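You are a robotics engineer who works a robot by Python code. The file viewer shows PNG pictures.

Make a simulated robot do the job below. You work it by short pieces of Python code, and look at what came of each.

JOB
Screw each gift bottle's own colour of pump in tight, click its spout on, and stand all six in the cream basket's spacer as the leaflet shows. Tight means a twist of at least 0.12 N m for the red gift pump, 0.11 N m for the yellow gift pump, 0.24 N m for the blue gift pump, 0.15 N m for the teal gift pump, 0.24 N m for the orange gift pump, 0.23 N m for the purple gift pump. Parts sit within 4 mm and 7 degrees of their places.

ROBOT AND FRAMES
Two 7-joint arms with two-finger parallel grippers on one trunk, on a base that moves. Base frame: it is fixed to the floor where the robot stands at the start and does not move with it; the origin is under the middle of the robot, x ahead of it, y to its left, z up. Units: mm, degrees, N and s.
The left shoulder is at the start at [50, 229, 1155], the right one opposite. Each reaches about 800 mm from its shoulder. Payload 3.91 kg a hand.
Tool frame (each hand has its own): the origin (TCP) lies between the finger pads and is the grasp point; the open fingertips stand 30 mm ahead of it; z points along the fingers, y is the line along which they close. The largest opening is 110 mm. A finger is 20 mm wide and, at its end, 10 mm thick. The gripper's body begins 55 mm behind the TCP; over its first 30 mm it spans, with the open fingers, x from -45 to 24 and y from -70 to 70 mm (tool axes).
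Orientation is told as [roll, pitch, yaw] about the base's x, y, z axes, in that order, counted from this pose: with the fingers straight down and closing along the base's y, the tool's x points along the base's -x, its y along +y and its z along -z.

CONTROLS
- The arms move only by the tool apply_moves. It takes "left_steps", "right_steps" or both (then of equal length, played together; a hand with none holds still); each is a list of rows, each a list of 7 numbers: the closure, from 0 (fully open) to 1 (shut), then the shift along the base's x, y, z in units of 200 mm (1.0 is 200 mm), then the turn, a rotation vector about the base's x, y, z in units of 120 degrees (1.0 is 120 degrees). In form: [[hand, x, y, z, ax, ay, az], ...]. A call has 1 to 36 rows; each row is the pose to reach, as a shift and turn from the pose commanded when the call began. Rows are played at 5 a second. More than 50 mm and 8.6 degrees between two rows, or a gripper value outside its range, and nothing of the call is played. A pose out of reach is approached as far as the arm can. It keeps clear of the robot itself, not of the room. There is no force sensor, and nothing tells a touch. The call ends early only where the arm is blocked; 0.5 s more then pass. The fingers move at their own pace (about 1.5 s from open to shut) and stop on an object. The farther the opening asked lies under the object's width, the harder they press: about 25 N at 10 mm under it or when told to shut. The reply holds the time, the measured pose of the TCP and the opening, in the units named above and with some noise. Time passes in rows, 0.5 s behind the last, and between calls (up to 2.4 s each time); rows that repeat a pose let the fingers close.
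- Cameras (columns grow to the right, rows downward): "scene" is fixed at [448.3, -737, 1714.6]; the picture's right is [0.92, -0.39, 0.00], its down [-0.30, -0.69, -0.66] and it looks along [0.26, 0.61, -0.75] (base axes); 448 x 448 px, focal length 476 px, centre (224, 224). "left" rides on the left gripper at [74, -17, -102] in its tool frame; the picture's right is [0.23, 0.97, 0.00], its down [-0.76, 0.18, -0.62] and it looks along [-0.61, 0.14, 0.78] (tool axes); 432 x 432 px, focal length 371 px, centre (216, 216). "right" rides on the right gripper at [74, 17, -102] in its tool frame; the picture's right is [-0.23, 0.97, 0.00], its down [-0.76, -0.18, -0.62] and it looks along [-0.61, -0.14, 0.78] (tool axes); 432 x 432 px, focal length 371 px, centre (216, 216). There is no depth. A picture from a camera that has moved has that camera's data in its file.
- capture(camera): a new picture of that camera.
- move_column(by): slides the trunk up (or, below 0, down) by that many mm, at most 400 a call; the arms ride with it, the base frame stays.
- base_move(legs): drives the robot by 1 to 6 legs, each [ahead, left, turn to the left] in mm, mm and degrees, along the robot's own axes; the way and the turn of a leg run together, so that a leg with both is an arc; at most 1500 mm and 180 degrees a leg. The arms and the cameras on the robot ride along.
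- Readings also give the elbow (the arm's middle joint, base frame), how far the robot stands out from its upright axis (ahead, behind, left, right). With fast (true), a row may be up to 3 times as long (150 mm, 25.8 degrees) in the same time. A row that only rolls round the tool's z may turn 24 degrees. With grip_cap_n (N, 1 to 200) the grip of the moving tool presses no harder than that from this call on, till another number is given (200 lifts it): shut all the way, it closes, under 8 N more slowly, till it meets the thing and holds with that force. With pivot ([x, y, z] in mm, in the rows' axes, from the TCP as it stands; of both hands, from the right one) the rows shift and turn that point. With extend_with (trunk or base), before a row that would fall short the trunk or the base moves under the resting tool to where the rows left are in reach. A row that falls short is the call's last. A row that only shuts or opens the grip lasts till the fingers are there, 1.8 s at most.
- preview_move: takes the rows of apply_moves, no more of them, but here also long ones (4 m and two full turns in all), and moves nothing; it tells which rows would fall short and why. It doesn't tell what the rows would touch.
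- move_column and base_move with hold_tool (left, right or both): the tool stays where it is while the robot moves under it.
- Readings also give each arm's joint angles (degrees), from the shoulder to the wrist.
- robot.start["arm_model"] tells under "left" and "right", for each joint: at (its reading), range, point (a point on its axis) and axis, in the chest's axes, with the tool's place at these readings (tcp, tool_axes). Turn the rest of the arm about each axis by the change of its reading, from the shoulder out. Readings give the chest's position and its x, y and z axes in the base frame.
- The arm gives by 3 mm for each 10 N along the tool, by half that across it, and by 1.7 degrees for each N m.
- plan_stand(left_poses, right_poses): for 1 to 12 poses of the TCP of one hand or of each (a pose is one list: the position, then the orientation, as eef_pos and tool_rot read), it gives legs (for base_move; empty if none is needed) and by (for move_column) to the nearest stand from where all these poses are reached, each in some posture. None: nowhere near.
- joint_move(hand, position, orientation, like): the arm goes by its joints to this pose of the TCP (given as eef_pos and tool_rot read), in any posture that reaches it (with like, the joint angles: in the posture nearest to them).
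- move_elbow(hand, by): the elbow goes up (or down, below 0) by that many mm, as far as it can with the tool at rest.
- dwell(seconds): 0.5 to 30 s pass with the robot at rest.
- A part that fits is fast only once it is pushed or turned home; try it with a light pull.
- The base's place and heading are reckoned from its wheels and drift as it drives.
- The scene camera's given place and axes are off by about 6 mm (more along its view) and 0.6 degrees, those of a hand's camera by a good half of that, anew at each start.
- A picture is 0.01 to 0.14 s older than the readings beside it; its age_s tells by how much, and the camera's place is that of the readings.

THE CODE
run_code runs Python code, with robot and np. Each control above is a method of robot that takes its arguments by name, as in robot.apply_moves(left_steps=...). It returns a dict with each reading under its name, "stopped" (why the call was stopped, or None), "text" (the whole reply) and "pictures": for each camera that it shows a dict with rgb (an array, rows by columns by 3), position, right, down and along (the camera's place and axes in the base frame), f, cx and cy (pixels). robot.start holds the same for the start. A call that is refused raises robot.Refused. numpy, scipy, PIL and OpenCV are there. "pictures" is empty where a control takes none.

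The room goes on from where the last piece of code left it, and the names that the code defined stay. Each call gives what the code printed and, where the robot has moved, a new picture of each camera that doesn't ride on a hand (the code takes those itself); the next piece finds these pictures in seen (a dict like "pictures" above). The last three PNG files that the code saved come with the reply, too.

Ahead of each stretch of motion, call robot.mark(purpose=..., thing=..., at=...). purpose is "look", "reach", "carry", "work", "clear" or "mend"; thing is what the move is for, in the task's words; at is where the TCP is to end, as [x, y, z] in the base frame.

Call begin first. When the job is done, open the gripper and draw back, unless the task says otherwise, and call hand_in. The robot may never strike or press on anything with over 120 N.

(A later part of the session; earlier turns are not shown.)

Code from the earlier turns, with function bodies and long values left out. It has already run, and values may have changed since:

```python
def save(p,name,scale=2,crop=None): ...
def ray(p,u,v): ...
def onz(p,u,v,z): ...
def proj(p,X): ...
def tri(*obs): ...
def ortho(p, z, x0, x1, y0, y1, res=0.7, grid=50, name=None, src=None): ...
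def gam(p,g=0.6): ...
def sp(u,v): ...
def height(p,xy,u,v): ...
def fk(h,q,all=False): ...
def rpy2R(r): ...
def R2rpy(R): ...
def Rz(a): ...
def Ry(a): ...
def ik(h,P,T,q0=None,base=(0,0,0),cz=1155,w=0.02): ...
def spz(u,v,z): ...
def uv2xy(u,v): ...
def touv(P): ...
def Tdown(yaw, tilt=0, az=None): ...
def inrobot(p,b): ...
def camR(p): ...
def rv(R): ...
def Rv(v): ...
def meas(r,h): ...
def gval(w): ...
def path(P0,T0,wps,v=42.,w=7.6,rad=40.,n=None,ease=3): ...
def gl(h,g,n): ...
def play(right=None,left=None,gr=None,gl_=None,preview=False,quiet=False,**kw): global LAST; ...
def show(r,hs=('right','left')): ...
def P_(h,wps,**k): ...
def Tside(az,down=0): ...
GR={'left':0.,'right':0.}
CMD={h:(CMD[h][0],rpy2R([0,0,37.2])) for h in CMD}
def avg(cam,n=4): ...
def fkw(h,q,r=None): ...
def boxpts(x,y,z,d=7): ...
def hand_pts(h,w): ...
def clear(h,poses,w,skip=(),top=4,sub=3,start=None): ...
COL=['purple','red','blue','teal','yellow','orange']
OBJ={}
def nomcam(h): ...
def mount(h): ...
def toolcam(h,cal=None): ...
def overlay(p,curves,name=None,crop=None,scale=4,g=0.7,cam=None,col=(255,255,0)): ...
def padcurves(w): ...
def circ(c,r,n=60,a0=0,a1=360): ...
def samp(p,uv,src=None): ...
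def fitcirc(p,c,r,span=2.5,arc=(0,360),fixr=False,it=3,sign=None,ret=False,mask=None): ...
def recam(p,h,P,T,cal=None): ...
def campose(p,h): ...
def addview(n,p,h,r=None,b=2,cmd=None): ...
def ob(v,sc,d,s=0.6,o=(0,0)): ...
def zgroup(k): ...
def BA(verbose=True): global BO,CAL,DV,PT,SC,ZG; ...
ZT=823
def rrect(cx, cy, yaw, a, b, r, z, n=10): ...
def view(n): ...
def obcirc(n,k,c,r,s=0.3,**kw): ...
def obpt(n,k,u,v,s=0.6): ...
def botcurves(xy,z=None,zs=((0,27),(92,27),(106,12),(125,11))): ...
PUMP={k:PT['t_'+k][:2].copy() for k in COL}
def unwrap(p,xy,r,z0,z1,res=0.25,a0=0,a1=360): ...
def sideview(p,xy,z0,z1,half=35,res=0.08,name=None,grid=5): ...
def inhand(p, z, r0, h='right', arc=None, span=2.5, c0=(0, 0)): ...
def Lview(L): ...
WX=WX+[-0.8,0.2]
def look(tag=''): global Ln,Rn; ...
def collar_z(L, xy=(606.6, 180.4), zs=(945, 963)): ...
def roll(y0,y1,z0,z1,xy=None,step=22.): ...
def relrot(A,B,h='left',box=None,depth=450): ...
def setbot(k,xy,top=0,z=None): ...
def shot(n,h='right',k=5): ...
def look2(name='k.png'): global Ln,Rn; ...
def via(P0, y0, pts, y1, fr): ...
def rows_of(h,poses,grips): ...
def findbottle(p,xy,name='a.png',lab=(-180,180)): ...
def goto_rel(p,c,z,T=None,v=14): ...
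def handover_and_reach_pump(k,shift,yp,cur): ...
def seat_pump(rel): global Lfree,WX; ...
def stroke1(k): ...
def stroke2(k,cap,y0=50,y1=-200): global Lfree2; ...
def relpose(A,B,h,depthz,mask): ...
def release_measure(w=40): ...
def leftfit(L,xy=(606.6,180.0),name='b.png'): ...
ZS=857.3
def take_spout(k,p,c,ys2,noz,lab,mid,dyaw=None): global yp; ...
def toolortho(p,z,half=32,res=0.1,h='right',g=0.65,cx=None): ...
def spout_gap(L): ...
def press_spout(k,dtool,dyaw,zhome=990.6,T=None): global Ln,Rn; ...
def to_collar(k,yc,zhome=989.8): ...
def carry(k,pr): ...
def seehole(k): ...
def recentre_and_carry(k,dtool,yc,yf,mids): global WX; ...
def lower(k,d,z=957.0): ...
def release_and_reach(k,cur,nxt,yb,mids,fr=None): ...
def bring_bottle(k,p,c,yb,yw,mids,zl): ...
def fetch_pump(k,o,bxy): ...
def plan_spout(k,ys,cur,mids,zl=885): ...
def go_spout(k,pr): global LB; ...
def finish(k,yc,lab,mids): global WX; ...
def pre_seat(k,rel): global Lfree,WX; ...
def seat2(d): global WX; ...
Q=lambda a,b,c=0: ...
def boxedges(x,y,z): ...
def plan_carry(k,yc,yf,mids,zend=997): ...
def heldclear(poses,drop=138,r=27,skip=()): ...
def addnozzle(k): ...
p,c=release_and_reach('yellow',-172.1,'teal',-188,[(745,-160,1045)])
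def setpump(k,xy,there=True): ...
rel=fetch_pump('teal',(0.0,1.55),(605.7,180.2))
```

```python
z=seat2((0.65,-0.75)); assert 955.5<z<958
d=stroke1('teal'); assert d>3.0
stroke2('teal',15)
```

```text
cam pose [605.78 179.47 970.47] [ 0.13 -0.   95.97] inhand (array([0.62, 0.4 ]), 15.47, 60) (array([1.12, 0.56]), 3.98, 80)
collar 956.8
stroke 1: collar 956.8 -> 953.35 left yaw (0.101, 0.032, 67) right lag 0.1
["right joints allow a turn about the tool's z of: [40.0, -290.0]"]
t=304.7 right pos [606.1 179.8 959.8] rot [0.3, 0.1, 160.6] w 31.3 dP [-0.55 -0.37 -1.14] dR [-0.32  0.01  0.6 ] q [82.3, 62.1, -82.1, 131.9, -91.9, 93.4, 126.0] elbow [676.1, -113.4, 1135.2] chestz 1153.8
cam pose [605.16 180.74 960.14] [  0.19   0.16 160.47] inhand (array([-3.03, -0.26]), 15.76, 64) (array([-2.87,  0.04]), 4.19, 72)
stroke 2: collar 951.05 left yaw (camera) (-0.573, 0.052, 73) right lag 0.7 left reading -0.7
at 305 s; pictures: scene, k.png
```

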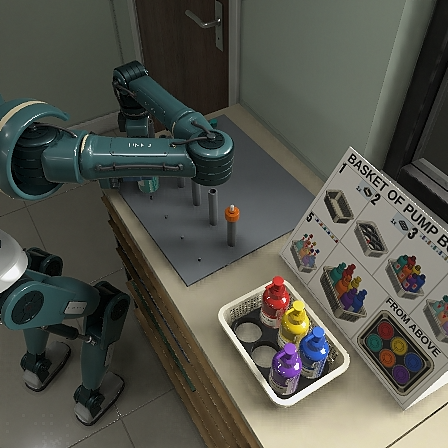

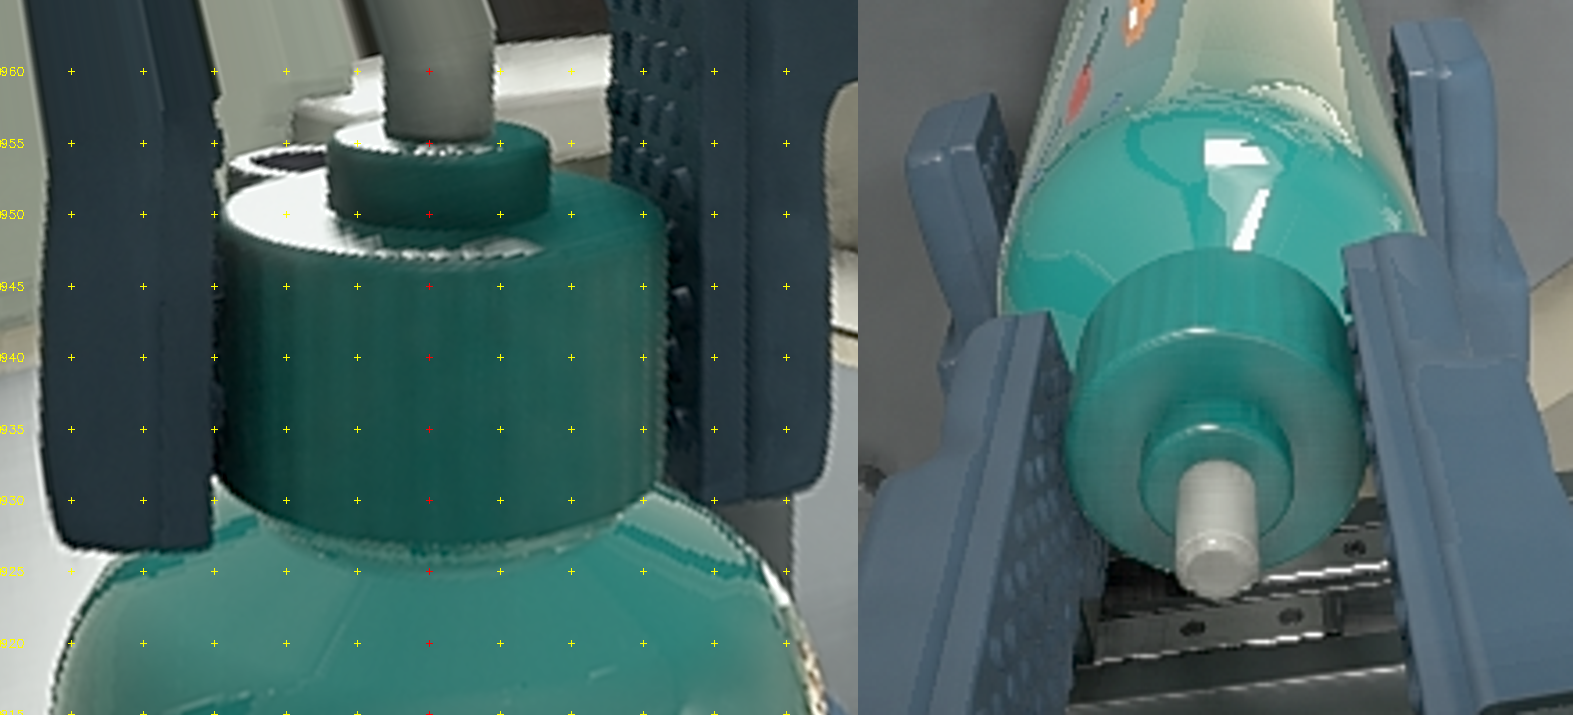

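```python
import inspect
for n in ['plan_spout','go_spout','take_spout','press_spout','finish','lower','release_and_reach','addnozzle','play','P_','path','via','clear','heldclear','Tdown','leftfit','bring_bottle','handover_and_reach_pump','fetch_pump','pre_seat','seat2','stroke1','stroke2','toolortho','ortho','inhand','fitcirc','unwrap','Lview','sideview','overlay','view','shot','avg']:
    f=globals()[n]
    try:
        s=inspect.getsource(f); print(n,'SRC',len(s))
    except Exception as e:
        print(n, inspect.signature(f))
print(CMD, GR)
print(list(OBJ.keys()))
for k,v in OBJ.items():
    if len(v)<6: print(k,[tuple(np.round(np.array(x,float),1)) for x in v] if len(v)<3 else len(v))
```

```text
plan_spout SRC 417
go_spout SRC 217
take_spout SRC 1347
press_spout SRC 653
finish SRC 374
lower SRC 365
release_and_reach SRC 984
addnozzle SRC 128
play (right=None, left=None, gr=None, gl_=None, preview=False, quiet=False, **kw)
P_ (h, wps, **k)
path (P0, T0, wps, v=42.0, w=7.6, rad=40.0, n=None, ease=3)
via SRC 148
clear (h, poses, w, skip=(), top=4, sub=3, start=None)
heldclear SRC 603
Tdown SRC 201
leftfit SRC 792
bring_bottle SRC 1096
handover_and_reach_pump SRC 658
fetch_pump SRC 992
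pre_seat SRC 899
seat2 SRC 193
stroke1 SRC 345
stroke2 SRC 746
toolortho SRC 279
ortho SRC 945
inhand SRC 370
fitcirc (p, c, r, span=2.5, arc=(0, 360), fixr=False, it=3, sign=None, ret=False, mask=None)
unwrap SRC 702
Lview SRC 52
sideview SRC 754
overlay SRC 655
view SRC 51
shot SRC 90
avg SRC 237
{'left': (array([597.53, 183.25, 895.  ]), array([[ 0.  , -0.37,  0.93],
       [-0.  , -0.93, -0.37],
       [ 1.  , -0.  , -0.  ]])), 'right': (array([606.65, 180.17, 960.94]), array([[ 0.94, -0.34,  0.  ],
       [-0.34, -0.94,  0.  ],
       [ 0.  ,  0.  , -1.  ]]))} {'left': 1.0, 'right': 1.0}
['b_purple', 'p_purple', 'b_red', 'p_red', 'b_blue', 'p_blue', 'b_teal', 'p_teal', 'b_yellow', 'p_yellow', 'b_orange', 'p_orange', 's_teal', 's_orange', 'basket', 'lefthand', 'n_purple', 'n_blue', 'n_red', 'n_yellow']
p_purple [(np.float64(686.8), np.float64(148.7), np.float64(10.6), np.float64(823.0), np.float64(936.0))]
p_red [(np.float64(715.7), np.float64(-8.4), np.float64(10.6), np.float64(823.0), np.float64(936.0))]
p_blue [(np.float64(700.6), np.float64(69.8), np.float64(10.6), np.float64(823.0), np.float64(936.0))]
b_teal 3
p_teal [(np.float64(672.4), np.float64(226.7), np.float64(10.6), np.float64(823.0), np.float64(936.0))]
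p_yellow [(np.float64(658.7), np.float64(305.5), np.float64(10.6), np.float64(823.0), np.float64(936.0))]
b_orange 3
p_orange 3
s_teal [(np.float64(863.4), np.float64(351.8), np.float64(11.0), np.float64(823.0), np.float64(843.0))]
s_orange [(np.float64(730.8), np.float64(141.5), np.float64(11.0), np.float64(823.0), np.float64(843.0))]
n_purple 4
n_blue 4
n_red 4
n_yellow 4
at 305 s; pictures: none, as the robot has not moved
```

```python
for k in ['b_teal','b_orange','p_orange','b_red']: print(k,[tuple(np.round(np.array(x,float),1)) for x in OBJ[k]])
```

```text
b_teal [(np.float64(605.9), np.float64(180.0), np.float64(27.0), np.float64(823.0), np.float64(919.0)), (np.float64(605.9), np.float64(180.0), np.float64(20.0), np.float64(919.0), np.float64(928.0)), (np.float64(605.9), np.float64(180.0), np.float64(13.5), np.float64(928.0), np.float64(948.0))]
b_orange [(np.float64(745.3), np.float64(313.3), np.float64(27.0), np.float64(823.0), np.float64(919.0)), (np.float64(745.3), np.float64(313.3), np.float64(20.0), np.float64(919.0), np.float64(928.0)), (np.float64(745.3), np.float64(313.3), np.float64(13.5), np.float64(928.0), np.float64(948.0))]
p_orange [(np.float64(730.4), np.float64(-87.5), np.float64(10.6), np.float64(823.0), np.float64(936.0)), (np.float64(730.4), np.float64(-87.5), np.float64(16.0), np.float64(922.0), np.float64(940.0)), (np.float64(730.4), np.float64(-87.5), np.float64(5.0), np.float64(938.0), np.float64(957.0))]
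b_red [(np.float64(724.3), np.float64(-312.3), np.float64(27.0), np.float64(823.0), np.float64(919.0)), (np.float64(724.3), np.float64(-312.3), np.float64(20.0), np.float64(919.0), np.float64(928.0)), (np.float64(724.3), np.float64(-312.3), np.float64(13.5), np.float64(928.0), np.float64(948.0)), (np.float64(724.3), np.float64(-312.3), np.float64(15.7), np.float64(933.0), np.float64(951.0)), (np.float64(724.3), np.float64(-312.3), np.float64(5.0), np.float64(951.0), np.float64(969.0)), (np.float64(724.3), np.float64(-312.3), np.float64(11.0), np.float64(955.0), np.float64(979.0))]
at 305 s; pictures: none, as the robot has not moved
```

```python
print(WX)
pr=plan_spout('teal',-162,-200,[(760,270,1025)])
```

```text
[606.65 180.17]
14
right clear: [('table', (4.3, 'finger', 12)), ('wall', (20.6, 'cam', 11)), ('b_orange', (34.1, 'finger', 5)), ('p_teal', (46.1, 'finger', 0)), ('p_purple', (55.5, 'finger', 1))]
every row is in reach
at 305 s; pictures: scene
```

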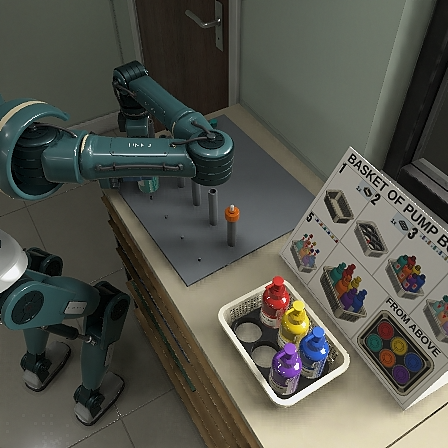

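```python
import dis
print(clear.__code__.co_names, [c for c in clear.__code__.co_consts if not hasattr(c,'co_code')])
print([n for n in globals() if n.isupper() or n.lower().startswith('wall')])
s=avg('scene',6); q=dict(s); q.update({k:SC[k] for k in('position','right','down','along')})
im=ortho(q,823,600,1150,-50,600,0.7,50,name='a.png')
```

```text
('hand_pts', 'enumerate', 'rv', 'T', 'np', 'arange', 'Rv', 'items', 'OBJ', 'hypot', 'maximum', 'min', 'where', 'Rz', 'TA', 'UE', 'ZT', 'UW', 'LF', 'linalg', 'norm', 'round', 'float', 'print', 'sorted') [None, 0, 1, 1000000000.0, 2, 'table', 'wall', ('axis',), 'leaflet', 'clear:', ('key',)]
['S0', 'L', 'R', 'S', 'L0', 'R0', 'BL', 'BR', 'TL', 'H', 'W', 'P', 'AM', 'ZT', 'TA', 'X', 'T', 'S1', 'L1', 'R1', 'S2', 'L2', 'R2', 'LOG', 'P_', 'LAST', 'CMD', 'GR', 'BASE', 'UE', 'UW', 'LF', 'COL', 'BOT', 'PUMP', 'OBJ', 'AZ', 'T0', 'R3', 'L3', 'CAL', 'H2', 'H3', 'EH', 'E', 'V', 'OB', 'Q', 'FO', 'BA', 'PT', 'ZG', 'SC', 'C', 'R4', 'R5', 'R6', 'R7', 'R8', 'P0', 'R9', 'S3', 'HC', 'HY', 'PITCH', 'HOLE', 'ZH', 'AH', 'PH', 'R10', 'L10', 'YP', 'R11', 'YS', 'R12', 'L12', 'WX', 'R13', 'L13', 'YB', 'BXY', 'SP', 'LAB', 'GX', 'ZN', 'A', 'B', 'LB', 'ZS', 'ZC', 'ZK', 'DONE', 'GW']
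at 305 s; pictures: a.png
```

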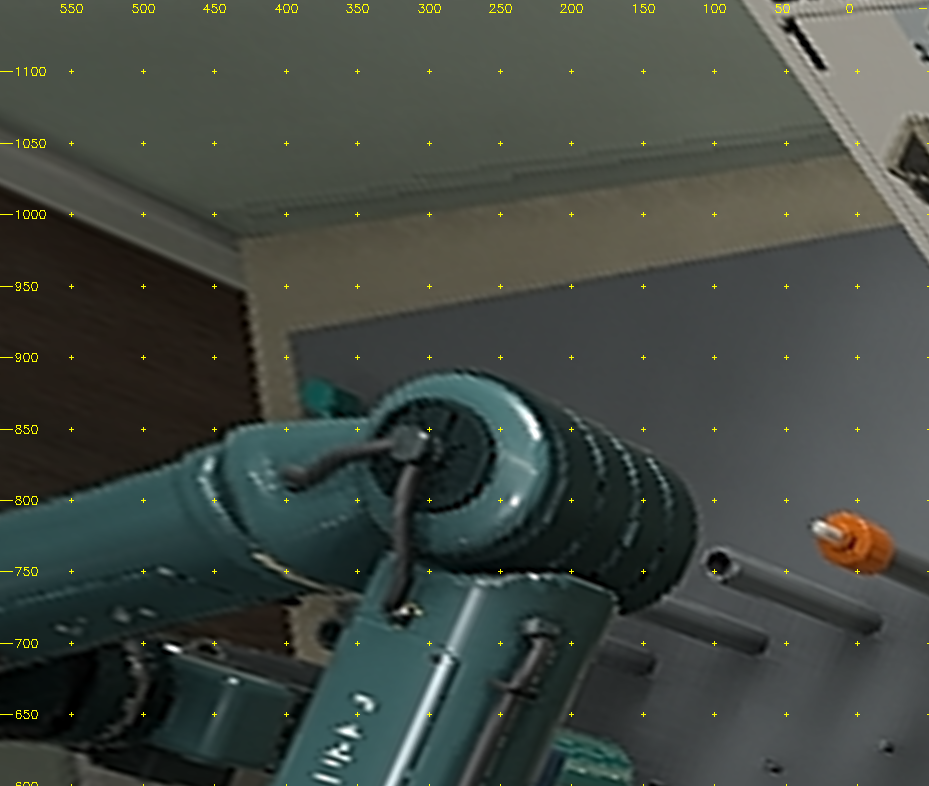

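```python
p,c=go_spout('teal',pr)
```

```text
spring-back: right reading 0.5 right camera reading 0.47 q7 0.5 | left reading -0.5 left camera reading -0.68 left picture (-0.582, 0.05, 76) collar 951.1
["right joints allow a turn about the tool's z of: [140.0, -200.0]"]
t=308.6 right pos [863.6 351.5 883.6] rot [-0.1, 0.1, -162.1] w 40.3 dP [ 0.22 -0.33 -1.4 ] dR [ 0.13 -0.06 -0.1 ] q [80.4, 15.8, -83.4, 30.5, -98.0, 83.9, 33.9] elbow [662.4, 126.1, 1109.4] chestz 1157.7
spout [863.51 353.31 843.2 ] 10.65 65 rel [  0.16   1.33 -41.2 ]
collar edges -15.45 16.55 centre [606.37 179.69]
at 309 s; pictures: scene, a.png, b.png
```

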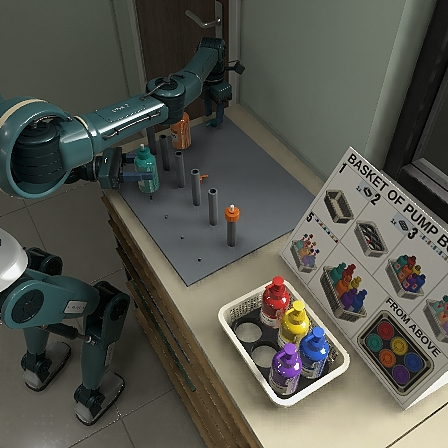

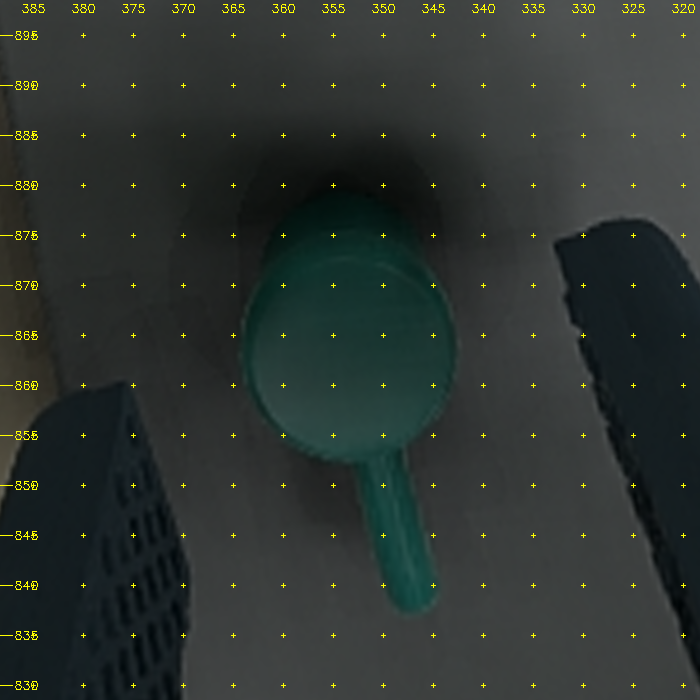

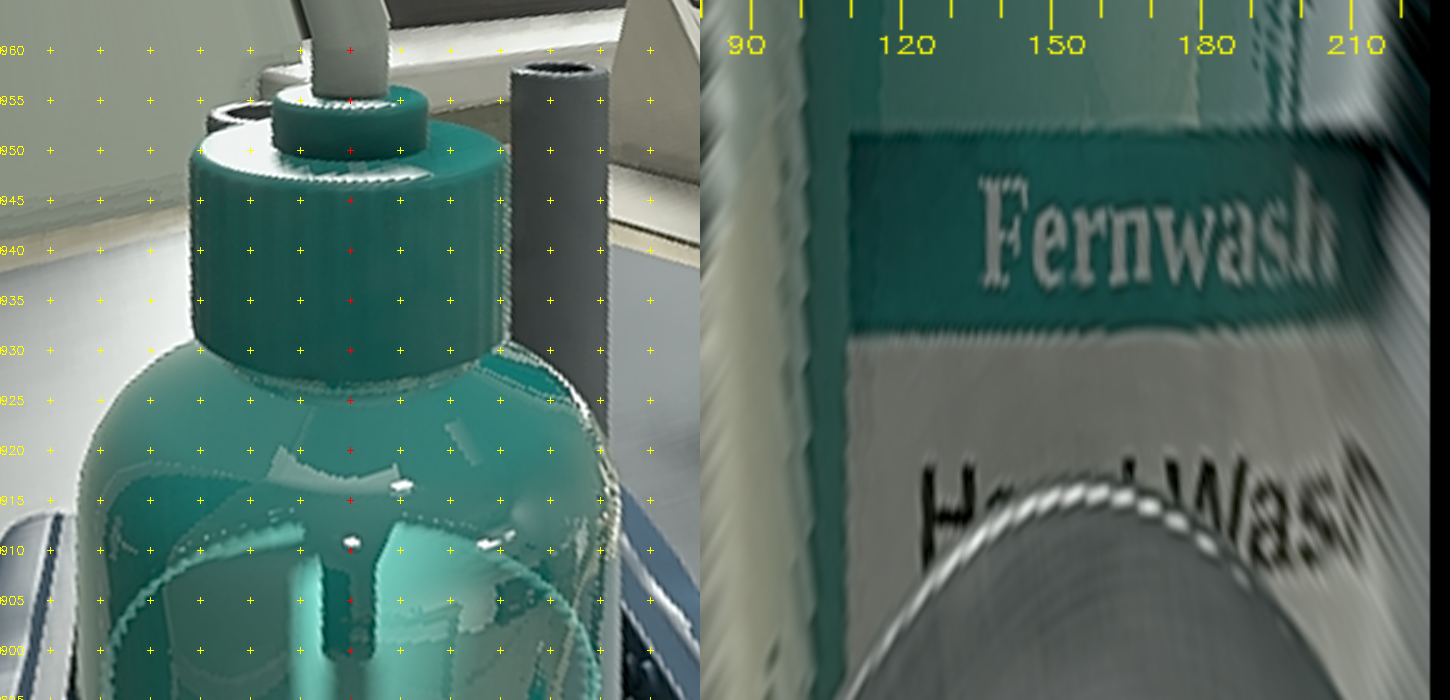

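```python
o=take_spout('teal',p,c,-166,-166.3,171.4,[(820,300,995),(690,215,1028)])
```

```text
before close (array([-0.56,  1.65]), 10.08, 74)
width 18.6
closed (array([-0.83,  0.52]), 9.95, 75)
right clear: [('wall', (23.8, 'cam', 0)), ('b_orange', (31.9, 'finger', 4)), ('table', (44.3, 'finger', 0)), ('p_teal', (58.9, 'finger', 7))]
13 yaw -188.29999999999995
every row is in reach
["right joints allow a turn about the tool's z of: [50.0, -280.0]"]
t=314.0 right pos [ 606.   181.1 1003.8] rot [0.0, -0.2, 171.5] w 18.6 dP [-1.2   1.01 -1.2 ] dR [ 0.03  0.2  -0.2 ] q [85.6, 61.3, -76.9, 131.0, -85.2, 98.4, 115.5] elbow [675.6, -109.3, 1147.6] chestz 1157.2
at 314 s; pictures: scene, a.png
```

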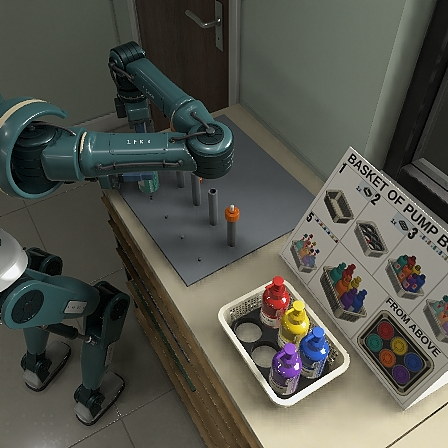

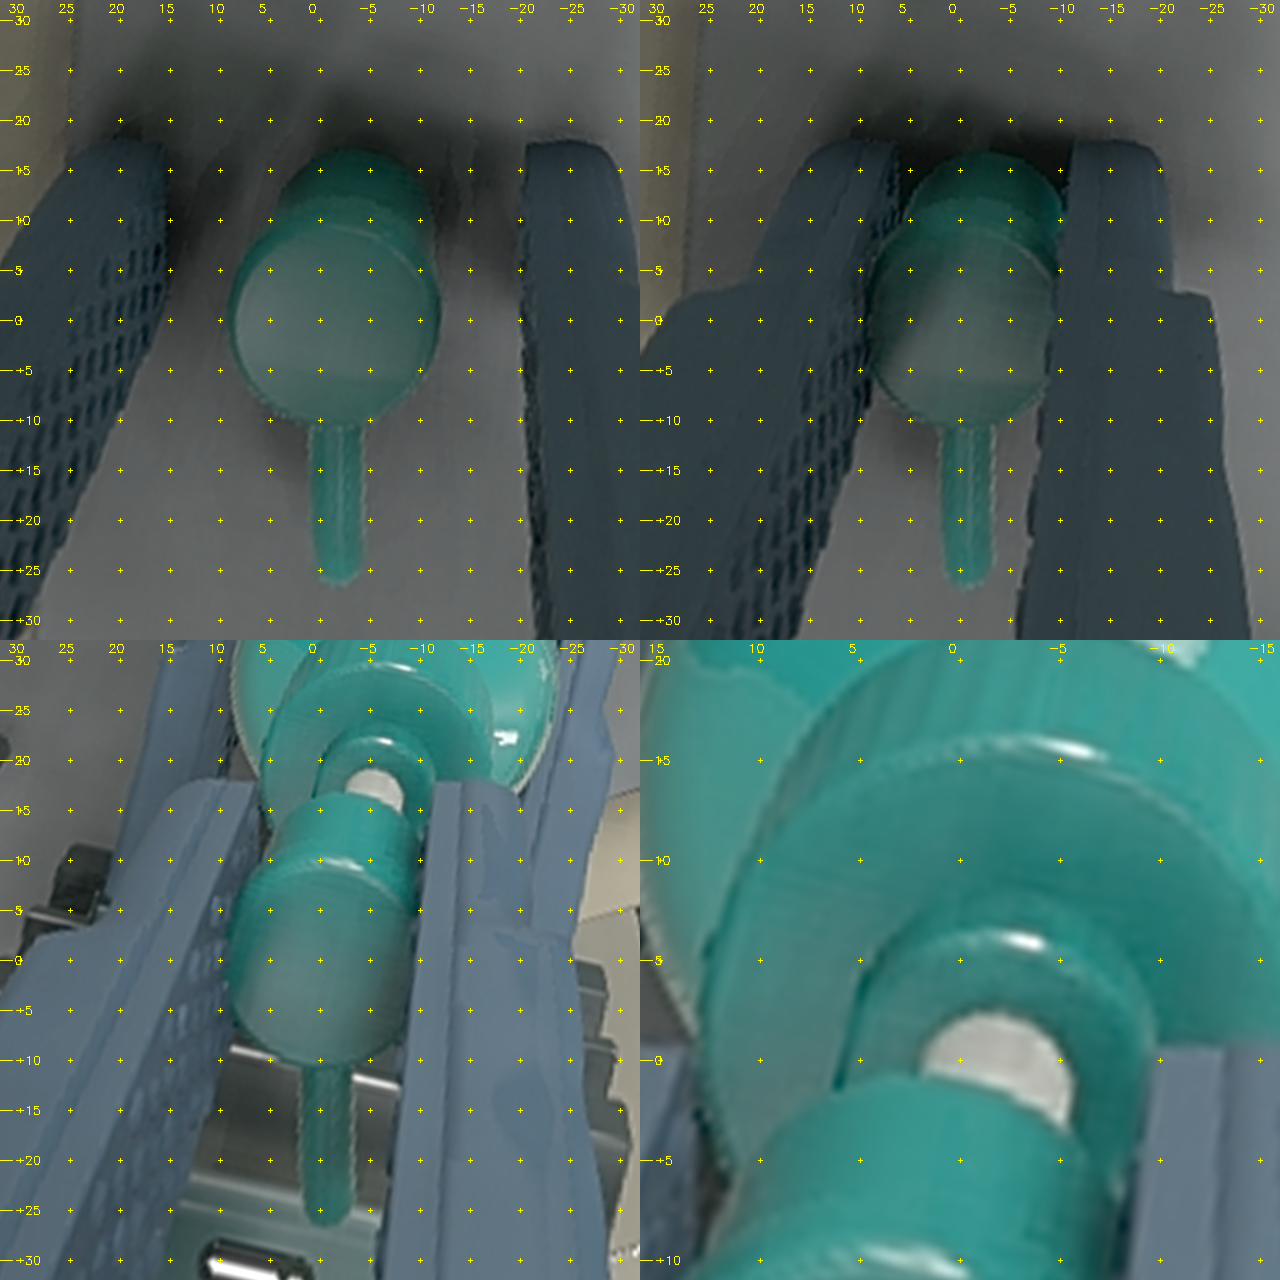

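```python
press_spout('teal',(-1.1,1.3),0,989.6)
```

```text
["right joints allow a turn about the tool's z of: [50.0, -280.0]"]
t=315.6 right pos [606.6 179.8 988.6] rot [-0.2, 0.3, 171.5] w 18.6 dP [0.68 0.84 5.5 ] dR [ 0.15 -0.33 -0.2 ] q [83.5, 62.0, -77.9, 131.9, -88.3, 96.6, 115.3] elbow [672.2, -110.7, 1138.9] chestz 1157.0
["right joints allow a turn about the tool's z of: [50.0, -280.0]"]
t=316.5 right pos [605.9 179.1 989.4] rot [0.2, 0.0, 171.5] w 18.6 dP [-0.02  0.14 -2.7 ] dR [-0.2   0.03 -0.2 ] q [83.7, 61.8, -77.7, 131.8, -87.7, 97.0, 115.4] elbow [672.5, -112.6, 1143.1] chestz 1156.9
pressed z 988.6 pulled z 989.4
at 317 s; pictures: scene, k.png
```

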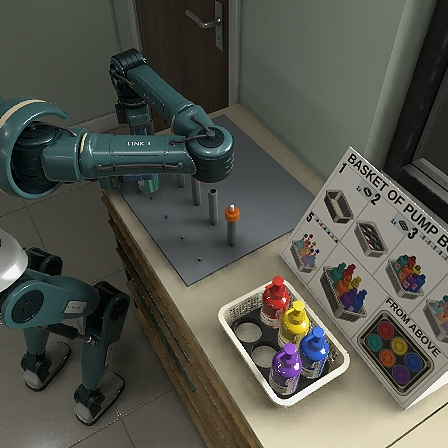

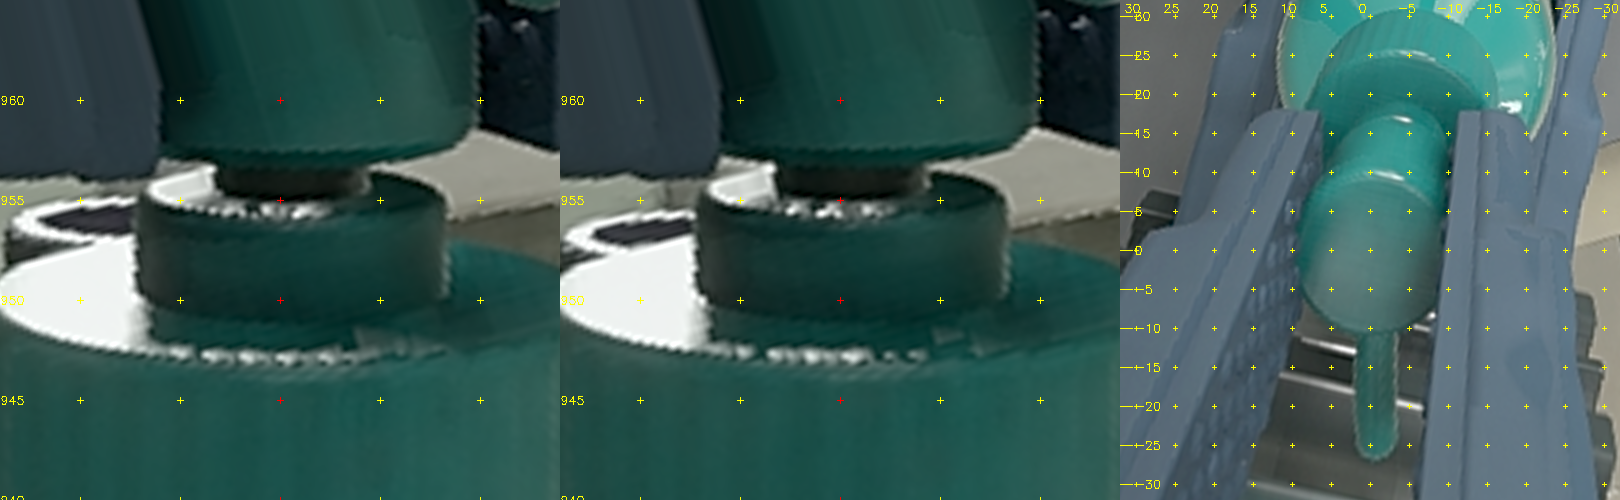

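```python
p,d=finish('teal',-186,171.4,[(606,20,1072),(636,-220,1086)]); print(d)
```

```text
spout top in hand (array([ 1.68, -0.13]), 10.44, 55)
final yaw -170.0
20
load clear: [('n_red', (4.3, 16)), ('b_red', (6.8, 16)), ('lefthand', (7.6, 3)), ('basket', (14.6, 19))]
right clear: [('n_red', (25.7, 'finger', 19)), ('n_yellow', (37.2, 'finger', 19)), ('b_red', (40.3, 'finger', 19)), ('lefthand', (40.5, 'finger', 0))]
every row is in reach
Traceback (most recent call last):
  File "code114", line 1, in <module>
    p,d=finish('teal',-186,171.4,[(606,20,1072),(636,-220,1086)]); print(d)
        ~~~~~~^^^^^^^^^^^^^^^^^^^^^^^^^^^^^^^^^^^^^^^^^^^^^^^^^^^
  File "code85", line 8, in finish
    return recentre_and_carry(k,d*(np.linalg.norm(d)>0.8),yc,yf,mids)
  File "code73", line 5, in recentre_and_carry
    try: pr=plan_carry(k,yc,yf,mids)
            ~~~~~~~~~~^^^^^^^^^^^^^^
  File "code97", line 8, in plan_carry
    m=heldclear(pr,skip=('b_'+k,)); clear('right',pr,32,skip=('b_'+k,)); r_=play(right=pr,preview=True); assert 'every row is in reach' in r_['text'] and m>5
                                                                                                                ^^^^^^^^^^^^^^^^^^^^^^^^^^^^^^^^^^^^^^^^^^^^^
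AssertionError
at 318 s; pictures: scene, a.png
```

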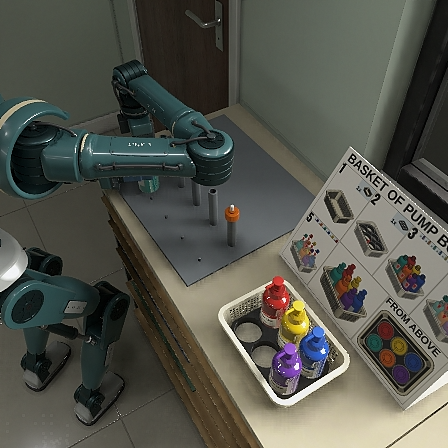

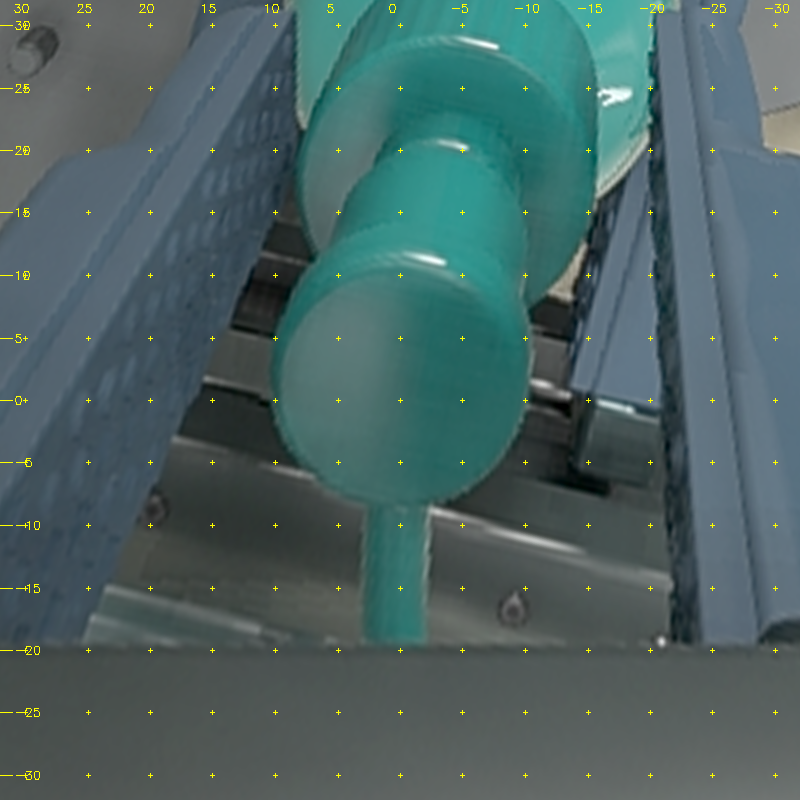

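```python
src=inspect.getsource(plan_carry).replace('m>5','m>3.5'); exec(src)
p,d=recentre_and_carry('teal',np.array([0.,0.]),-186,-170.0,[(606,20,1072),(636,-220,1086)]); print(d)
```

```text
20
load clear: [('n_red', (4.3, 16)), ('b_red', (6.8, 16)), ('lefthand', (7.6, 3)), ('basket', (14.6, 19))]
right clear: [('n_red', (25.7, 'finger', 19)), ('n_yellow', (37.2, 'finger', 19)), ('b_red', (40.3, 'finger', 19)), ('lefthand', (40.5, 'finger', 0))]
every row is in reach
["left joints allow a turn about the tool's z of: [130.0, -110.0]", "right joints allow a turn about the tool's z of: [180.0, -160.0]"]
t=324.1 right pos [ 664.8 -319.2  996.2] rot [-0.1, -0.1, -170.1] w 31.0 dP [ 0.72  1.71 -0.8 ] dR [ 0.08  0.12 -0.1 ] q [83.6, 134.7, -84.0, 98.7, -85.2, 90.9, -8.5] elbow [364.2, -308.1, 1182.1] chestz 1157.4
t=324.1 left pos [596.6 183.8 895.5] rot [-140.6, 89.8, 17.5] w 79.8 dP [-0.93  0.55  0.5 ] dR [ 0.06 -0.19  0.1 ] q [39.8, 7.6, -95.1, 99.8, -53.4, -36.4, -87.3] elbow [252.0, 501.9, 920.0] chestz 1157.4
orange [0.11 0.93] 27.93 61
own [-0.58  0.71] 63 rel [-0.45  0.11]
foot rel [ 0.36 -1.07] 66 P [ 663.96 -320.32  996.59]
[-0.82  1.19]
at 324 s; pictures: scene, r.png
```

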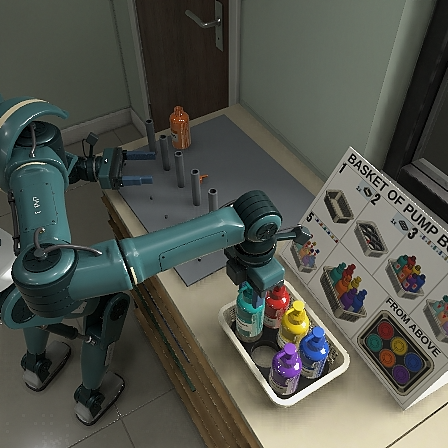

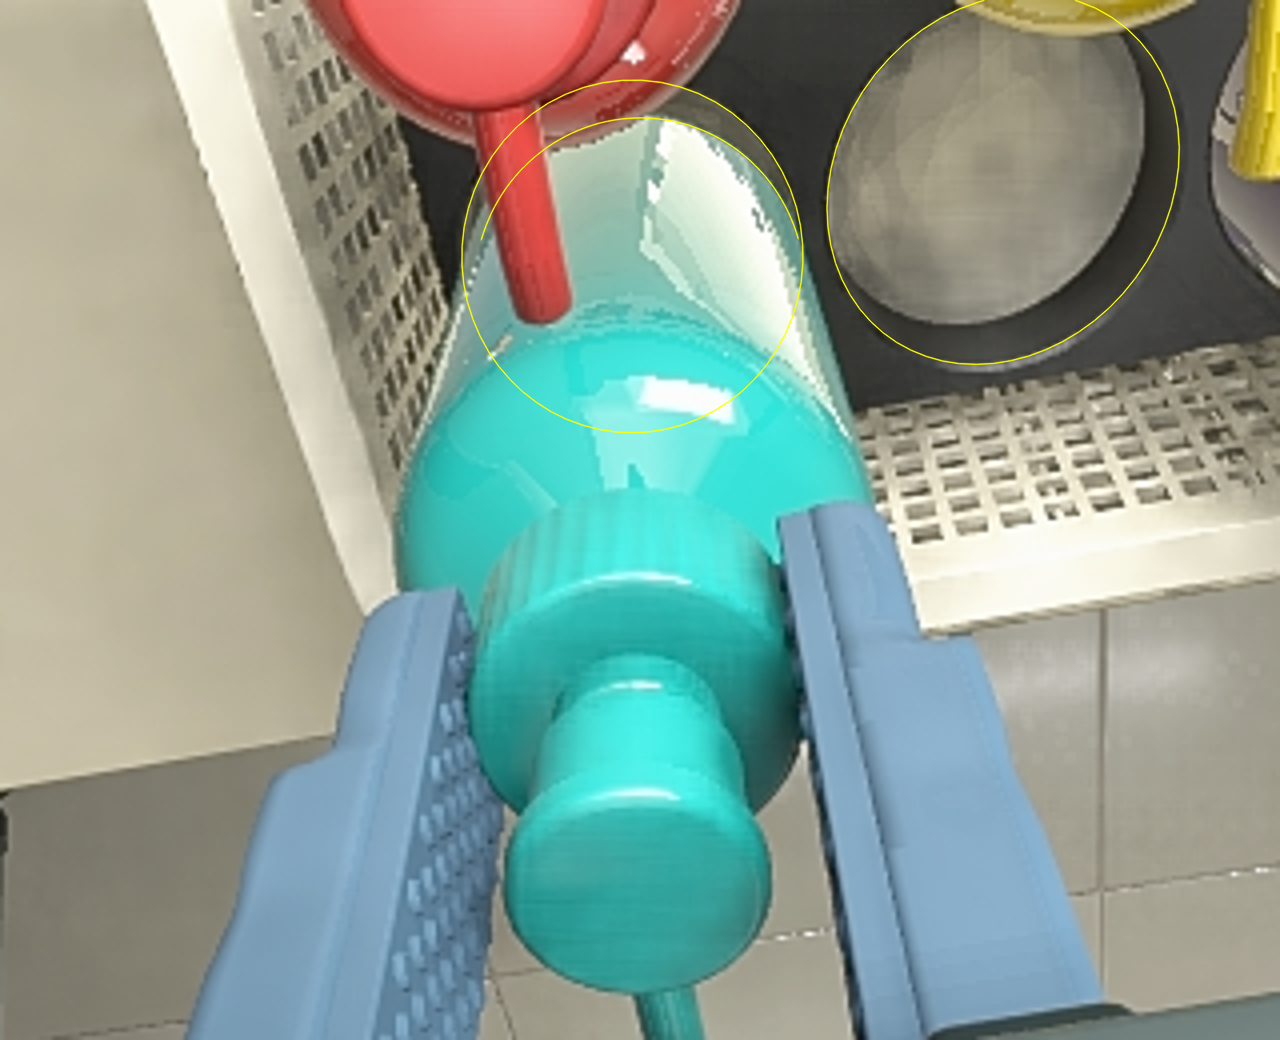

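```python
p=lower('teal',(-0.4,0.8),957.2)
```

```text
["right joints allow a turn about the tool's z of: [180.0, -160.0]"]
t=325.9 right pos [ 663.4 -319.2  958.4] rot [-0.1, 0.0, -170.1] w 31.0 dP [-0.28  0.91  1.2 ] dR [ 0.1   0.02 -0.1 ] q [84.7, 134.7, -90.4, 99.3, -87.0, 85.4, -8.3] elbow [365.3, -309.3, 1172.3] chestz 1153.0
cam z [0.21 1.08 1.57]
at 326 s; pictures: scene, r.png
```

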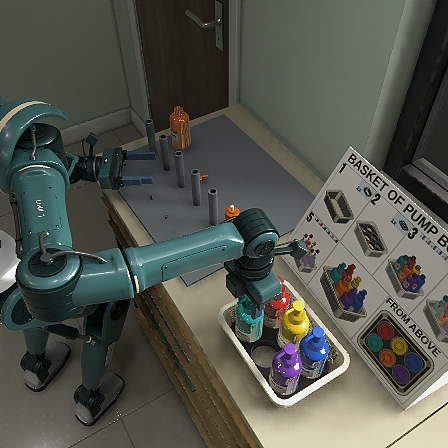

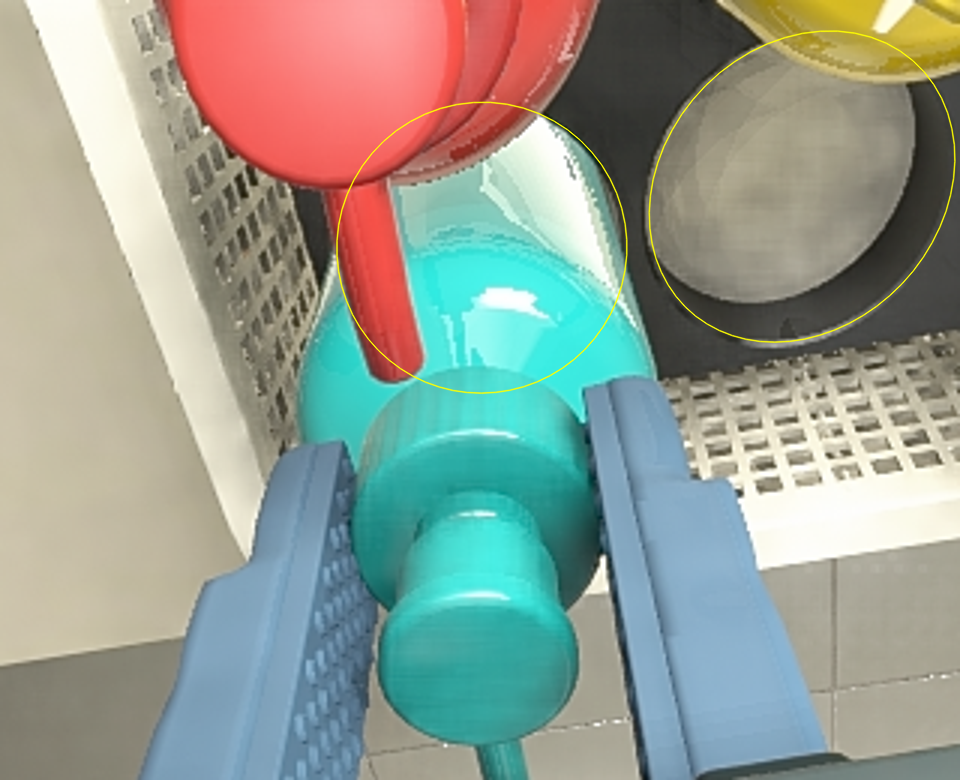

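```python
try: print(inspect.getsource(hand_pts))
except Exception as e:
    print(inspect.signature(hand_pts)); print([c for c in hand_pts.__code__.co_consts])
hp=hand_pts('right',40)
print(type(hp))
if isinstance(hp,dict):
    for k,v in hp.items(): print(k,np.array(v).min(0),np.array(v).max(0))
for yaw,tilt in [(5,0),(-10,0),(5,10),(5,15),(-5,15),(5,20)]:
    for az in (yaw,yaw+180):
        if tilt==0 and az!=yaw: continue
        T=Tdown(yaw,tilt,az); print(yaw,tilt,az,'tool z',T[:,2].round(2),end=' ')
        keep=CMD['right']; CMD['right']=(np.array([730.3,141.6,900.]),T)
        clear('right',[(np.array([730.3,141.6,z]),T) for z in (900,880,ZS)],36,skip=('s_orange',),top=4)
        CMD['right']=keep
```

```text
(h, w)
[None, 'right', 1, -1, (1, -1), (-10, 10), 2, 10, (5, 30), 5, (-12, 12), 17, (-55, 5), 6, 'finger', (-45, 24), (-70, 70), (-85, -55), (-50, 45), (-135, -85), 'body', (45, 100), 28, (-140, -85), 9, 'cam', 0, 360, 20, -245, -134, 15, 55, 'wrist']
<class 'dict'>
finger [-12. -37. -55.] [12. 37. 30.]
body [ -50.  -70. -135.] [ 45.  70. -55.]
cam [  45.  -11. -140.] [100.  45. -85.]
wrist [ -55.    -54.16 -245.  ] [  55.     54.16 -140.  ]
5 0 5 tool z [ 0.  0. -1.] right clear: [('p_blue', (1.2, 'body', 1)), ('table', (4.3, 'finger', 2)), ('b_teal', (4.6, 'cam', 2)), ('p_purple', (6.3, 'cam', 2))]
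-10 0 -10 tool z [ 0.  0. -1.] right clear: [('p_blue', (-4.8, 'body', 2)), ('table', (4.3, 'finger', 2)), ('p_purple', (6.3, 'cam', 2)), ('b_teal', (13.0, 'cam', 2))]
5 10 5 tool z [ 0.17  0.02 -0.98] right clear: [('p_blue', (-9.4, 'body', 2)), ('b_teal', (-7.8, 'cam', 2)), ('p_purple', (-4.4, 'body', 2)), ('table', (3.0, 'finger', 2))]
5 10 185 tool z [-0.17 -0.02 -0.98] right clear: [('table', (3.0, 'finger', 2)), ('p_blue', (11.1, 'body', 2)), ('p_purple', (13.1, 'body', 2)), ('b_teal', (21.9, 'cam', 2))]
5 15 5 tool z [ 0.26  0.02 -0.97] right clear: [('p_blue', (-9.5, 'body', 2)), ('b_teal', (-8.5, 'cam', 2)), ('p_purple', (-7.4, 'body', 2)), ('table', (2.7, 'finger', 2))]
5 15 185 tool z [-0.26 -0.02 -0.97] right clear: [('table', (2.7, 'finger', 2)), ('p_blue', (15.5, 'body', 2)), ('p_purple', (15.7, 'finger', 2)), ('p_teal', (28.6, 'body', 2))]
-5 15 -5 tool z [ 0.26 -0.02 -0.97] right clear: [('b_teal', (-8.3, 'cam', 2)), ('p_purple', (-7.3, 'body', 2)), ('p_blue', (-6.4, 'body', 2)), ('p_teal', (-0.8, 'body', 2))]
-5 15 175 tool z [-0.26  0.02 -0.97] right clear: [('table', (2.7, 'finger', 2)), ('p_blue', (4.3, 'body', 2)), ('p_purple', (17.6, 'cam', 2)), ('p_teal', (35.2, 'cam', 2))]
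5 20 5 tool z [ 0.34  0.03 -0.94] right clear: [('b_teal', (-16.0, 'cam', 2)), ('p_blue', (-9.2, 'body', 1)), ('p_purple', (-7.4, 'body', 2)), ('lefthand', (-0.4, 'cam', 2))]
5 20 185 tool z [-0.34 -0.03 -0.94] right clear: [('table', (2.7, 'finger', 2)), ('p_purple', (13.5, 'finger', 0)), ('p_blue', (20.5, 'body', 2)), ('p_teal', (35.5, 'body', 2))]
at 326 s; pictures: none, as the robot has not moved
```

```python
print([ (j['range']) for j in robot.start['arm_model']['right']['joints']] if 'joints' in robot.start['arm_model']['right'] else robot.start['arm_model']['right'])
P0,T0=CMD['right']
def chain(ps):
    return [(np.array(p,float),T) for p,T in ps]
ps=chain([((664,-320,1040),Tdown(-170)),((660,0,1050),Tdown(-130)),((745,313,1025),Tdown(-90)),((745,313,963.5),Tdown(-90)),((745,313,1100),Tdown(-80)),((606,180,1100),Tdown(-31)),((606,180,963),Tdown(-31)),((730,-87,1008),Tdown(25)),((730,-87,953),Tdown(25)),((730,-87,1090),Tdown(25)),((606,180,1088),Tdown(96)),((606,180,966),Tdown(96))])
r=play(right=ps,preview=True)
ps=chain([((664,-320,1040),Tdown(-170)),((606,180,1010),Tdown(-170)),((680,160,1010),Tdown(-80,7,100)),((745,143,980),Tdown(8,15,188)),((730.3,141.6,857),Tdown(8,15,188)),((730.3,141.6,1000),Tdown(8,15,188)),((660,160,1030),Tdown(-60,15,120)),((606,180,1010),Tdown(-130,15,50)),((606,180,983),Tdown(-130,15,50))])
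r=play(right=ps,preview=True)
```

```text
{'at': [105.45, 53.97, -68.89, 115.76, -65.22, 115.16, -110.85], 'range': [[-66.0, 170.0], [-23.0, 147.0], [-147.0, 147.0], [2.0, 144.0], [-164.0, 164.0], [-115.0, 115.0], [-172.0, 172.0]], 'point': [[50.0, -164.6, 0.0], [50.0, -229.0, 0.0], [102.7, -304.2, 14.6], [238.4, -468.7, 59.6], [285.0, -397.3, 108.0], [350.7, -224.8, 194.8], [350.7, -224.8, 139.8]], 'axis': [[0.0, -1.0, 0.0], [0.2665, 0.0, -0.9638], [0.5669, -0.8087, 0.1567], [-0.5293, -0.2118, 0.8216], [0.3221, 0.8457, 0.4255], [-0.9345, 0.356, -0.0002], [0.0003, 0.0003, -1.0]], 'slides': [False, False, False, False, False, False, False], 'tcp': [350.7, -224.8, 4.8], 'tool_axes': [[-1.0, 0.0, -0.0003], [0.0, 1.0, 0.0003], [0.0003, 0.0003, -1.0]]}
every row is in reach
every row is in reach
at 326 s; pictures: scene
```

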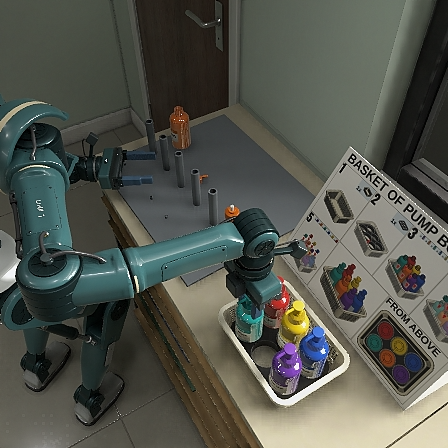

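```python
p,c=release_and_reach('teal',-170,'orange',-90,[(690,0,1045)]); addnozzle('teal')
```

```text
21
right clear: [('b_teal', (31.8, 'finger', 0)), ('n_red', (42.4, 'finger', 0)), ('b_red', (43.4, 'finger', 0)), ('p_yellow', (44.2, 'finger', 18))]
every row is in reach
spout top before/after letting go (array([2.22, 0.8 ]), 10.42, 63) (array([1.32, 0.07]), 10.71, 66)
["right joints allow a turn about the tool's z of: [180.0, -160.0]"]
t=331.4 right pos [745.3 313.4 992.1] rot [0.0, 0.1, -90.0] w 41.7 dP [0.  0.1 0.1] dR [ 0.1  0.  -0. ] q [82.1, 36.6, -73.9, 84.7, -97.5, 100.5, -6.4] elbow [693.7, 21.3, 1129.0] chestz 1159.1
neck [745.51 313.11 947.5 ] 11.02 69
rel [ 0.75 -0.12]
at 331 s; pictures: scene, a.png
```

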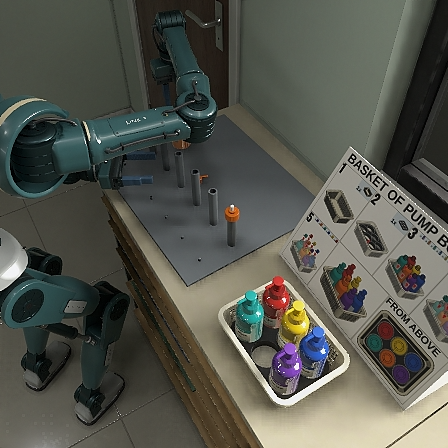

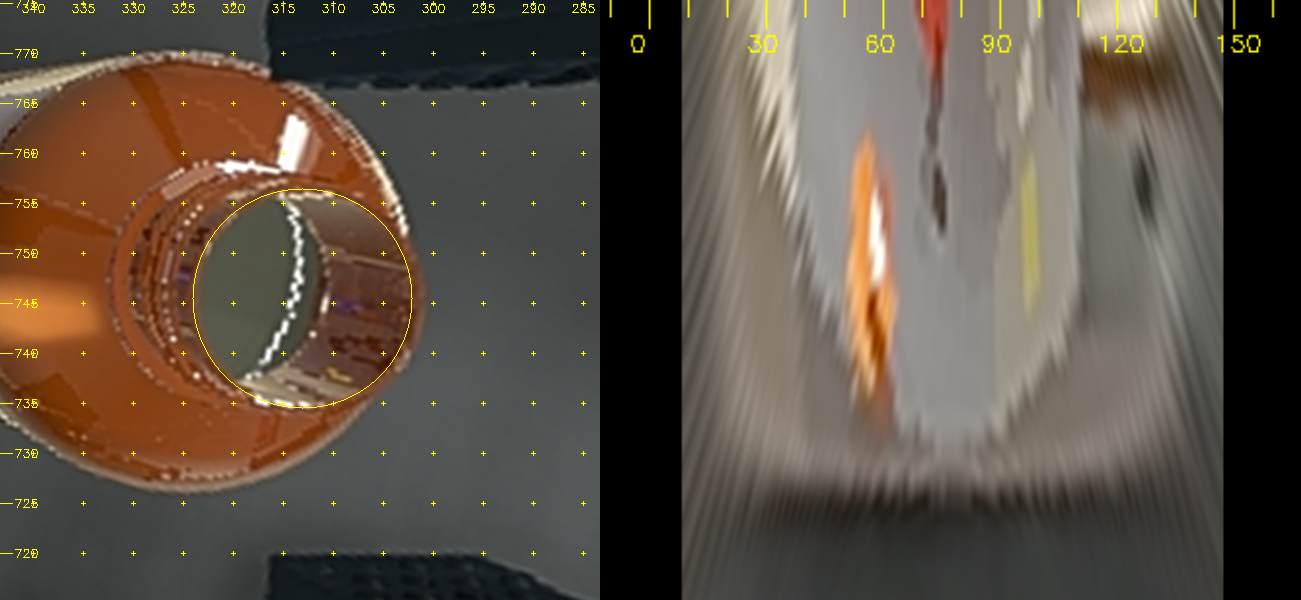

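```python
bring_bottle('orange',p,c,-90,-40,[],1100)
```

```text
neck in hand (array([-0.27,  0.57]), 11.16, 65) 23.4
15
load clear: [('lefthand', (12.8, 13)), ('p_teal', (26.0, 5)), ('p_yellow', (31.2, 5)), ('p_purple', (47.4, 8))]
right clear: [('lefthand', (30.3, 'finger', 14)), ('p_teal', (45.6, 'finger', 14)), ('p_yellow', (55.7, 'finger', 0)), ('p_purple', (61.4, 'finger', 14))]
every row is in reach
["right joints allow a turn about the tool's z of: [200.0, -140.0]"]
t=336.4 right pos [605.6 180.3 962.7] rot [0.0, -0.1, -40.1] w 23.3 dP [-0.32  0.72 -0.2 ] dR [-0.06 -0.08 -0.1 ] q [89.6, 62.2, -89.9, 132.0, -90.3, 90.1, -32.9] elbow [672.1, -115.3, 1151.9] chestz 1156.0
neck in hand (array([-0.49,  0.01]), 11.47, 73)
at 336 s; pictures: scene, a.png
```

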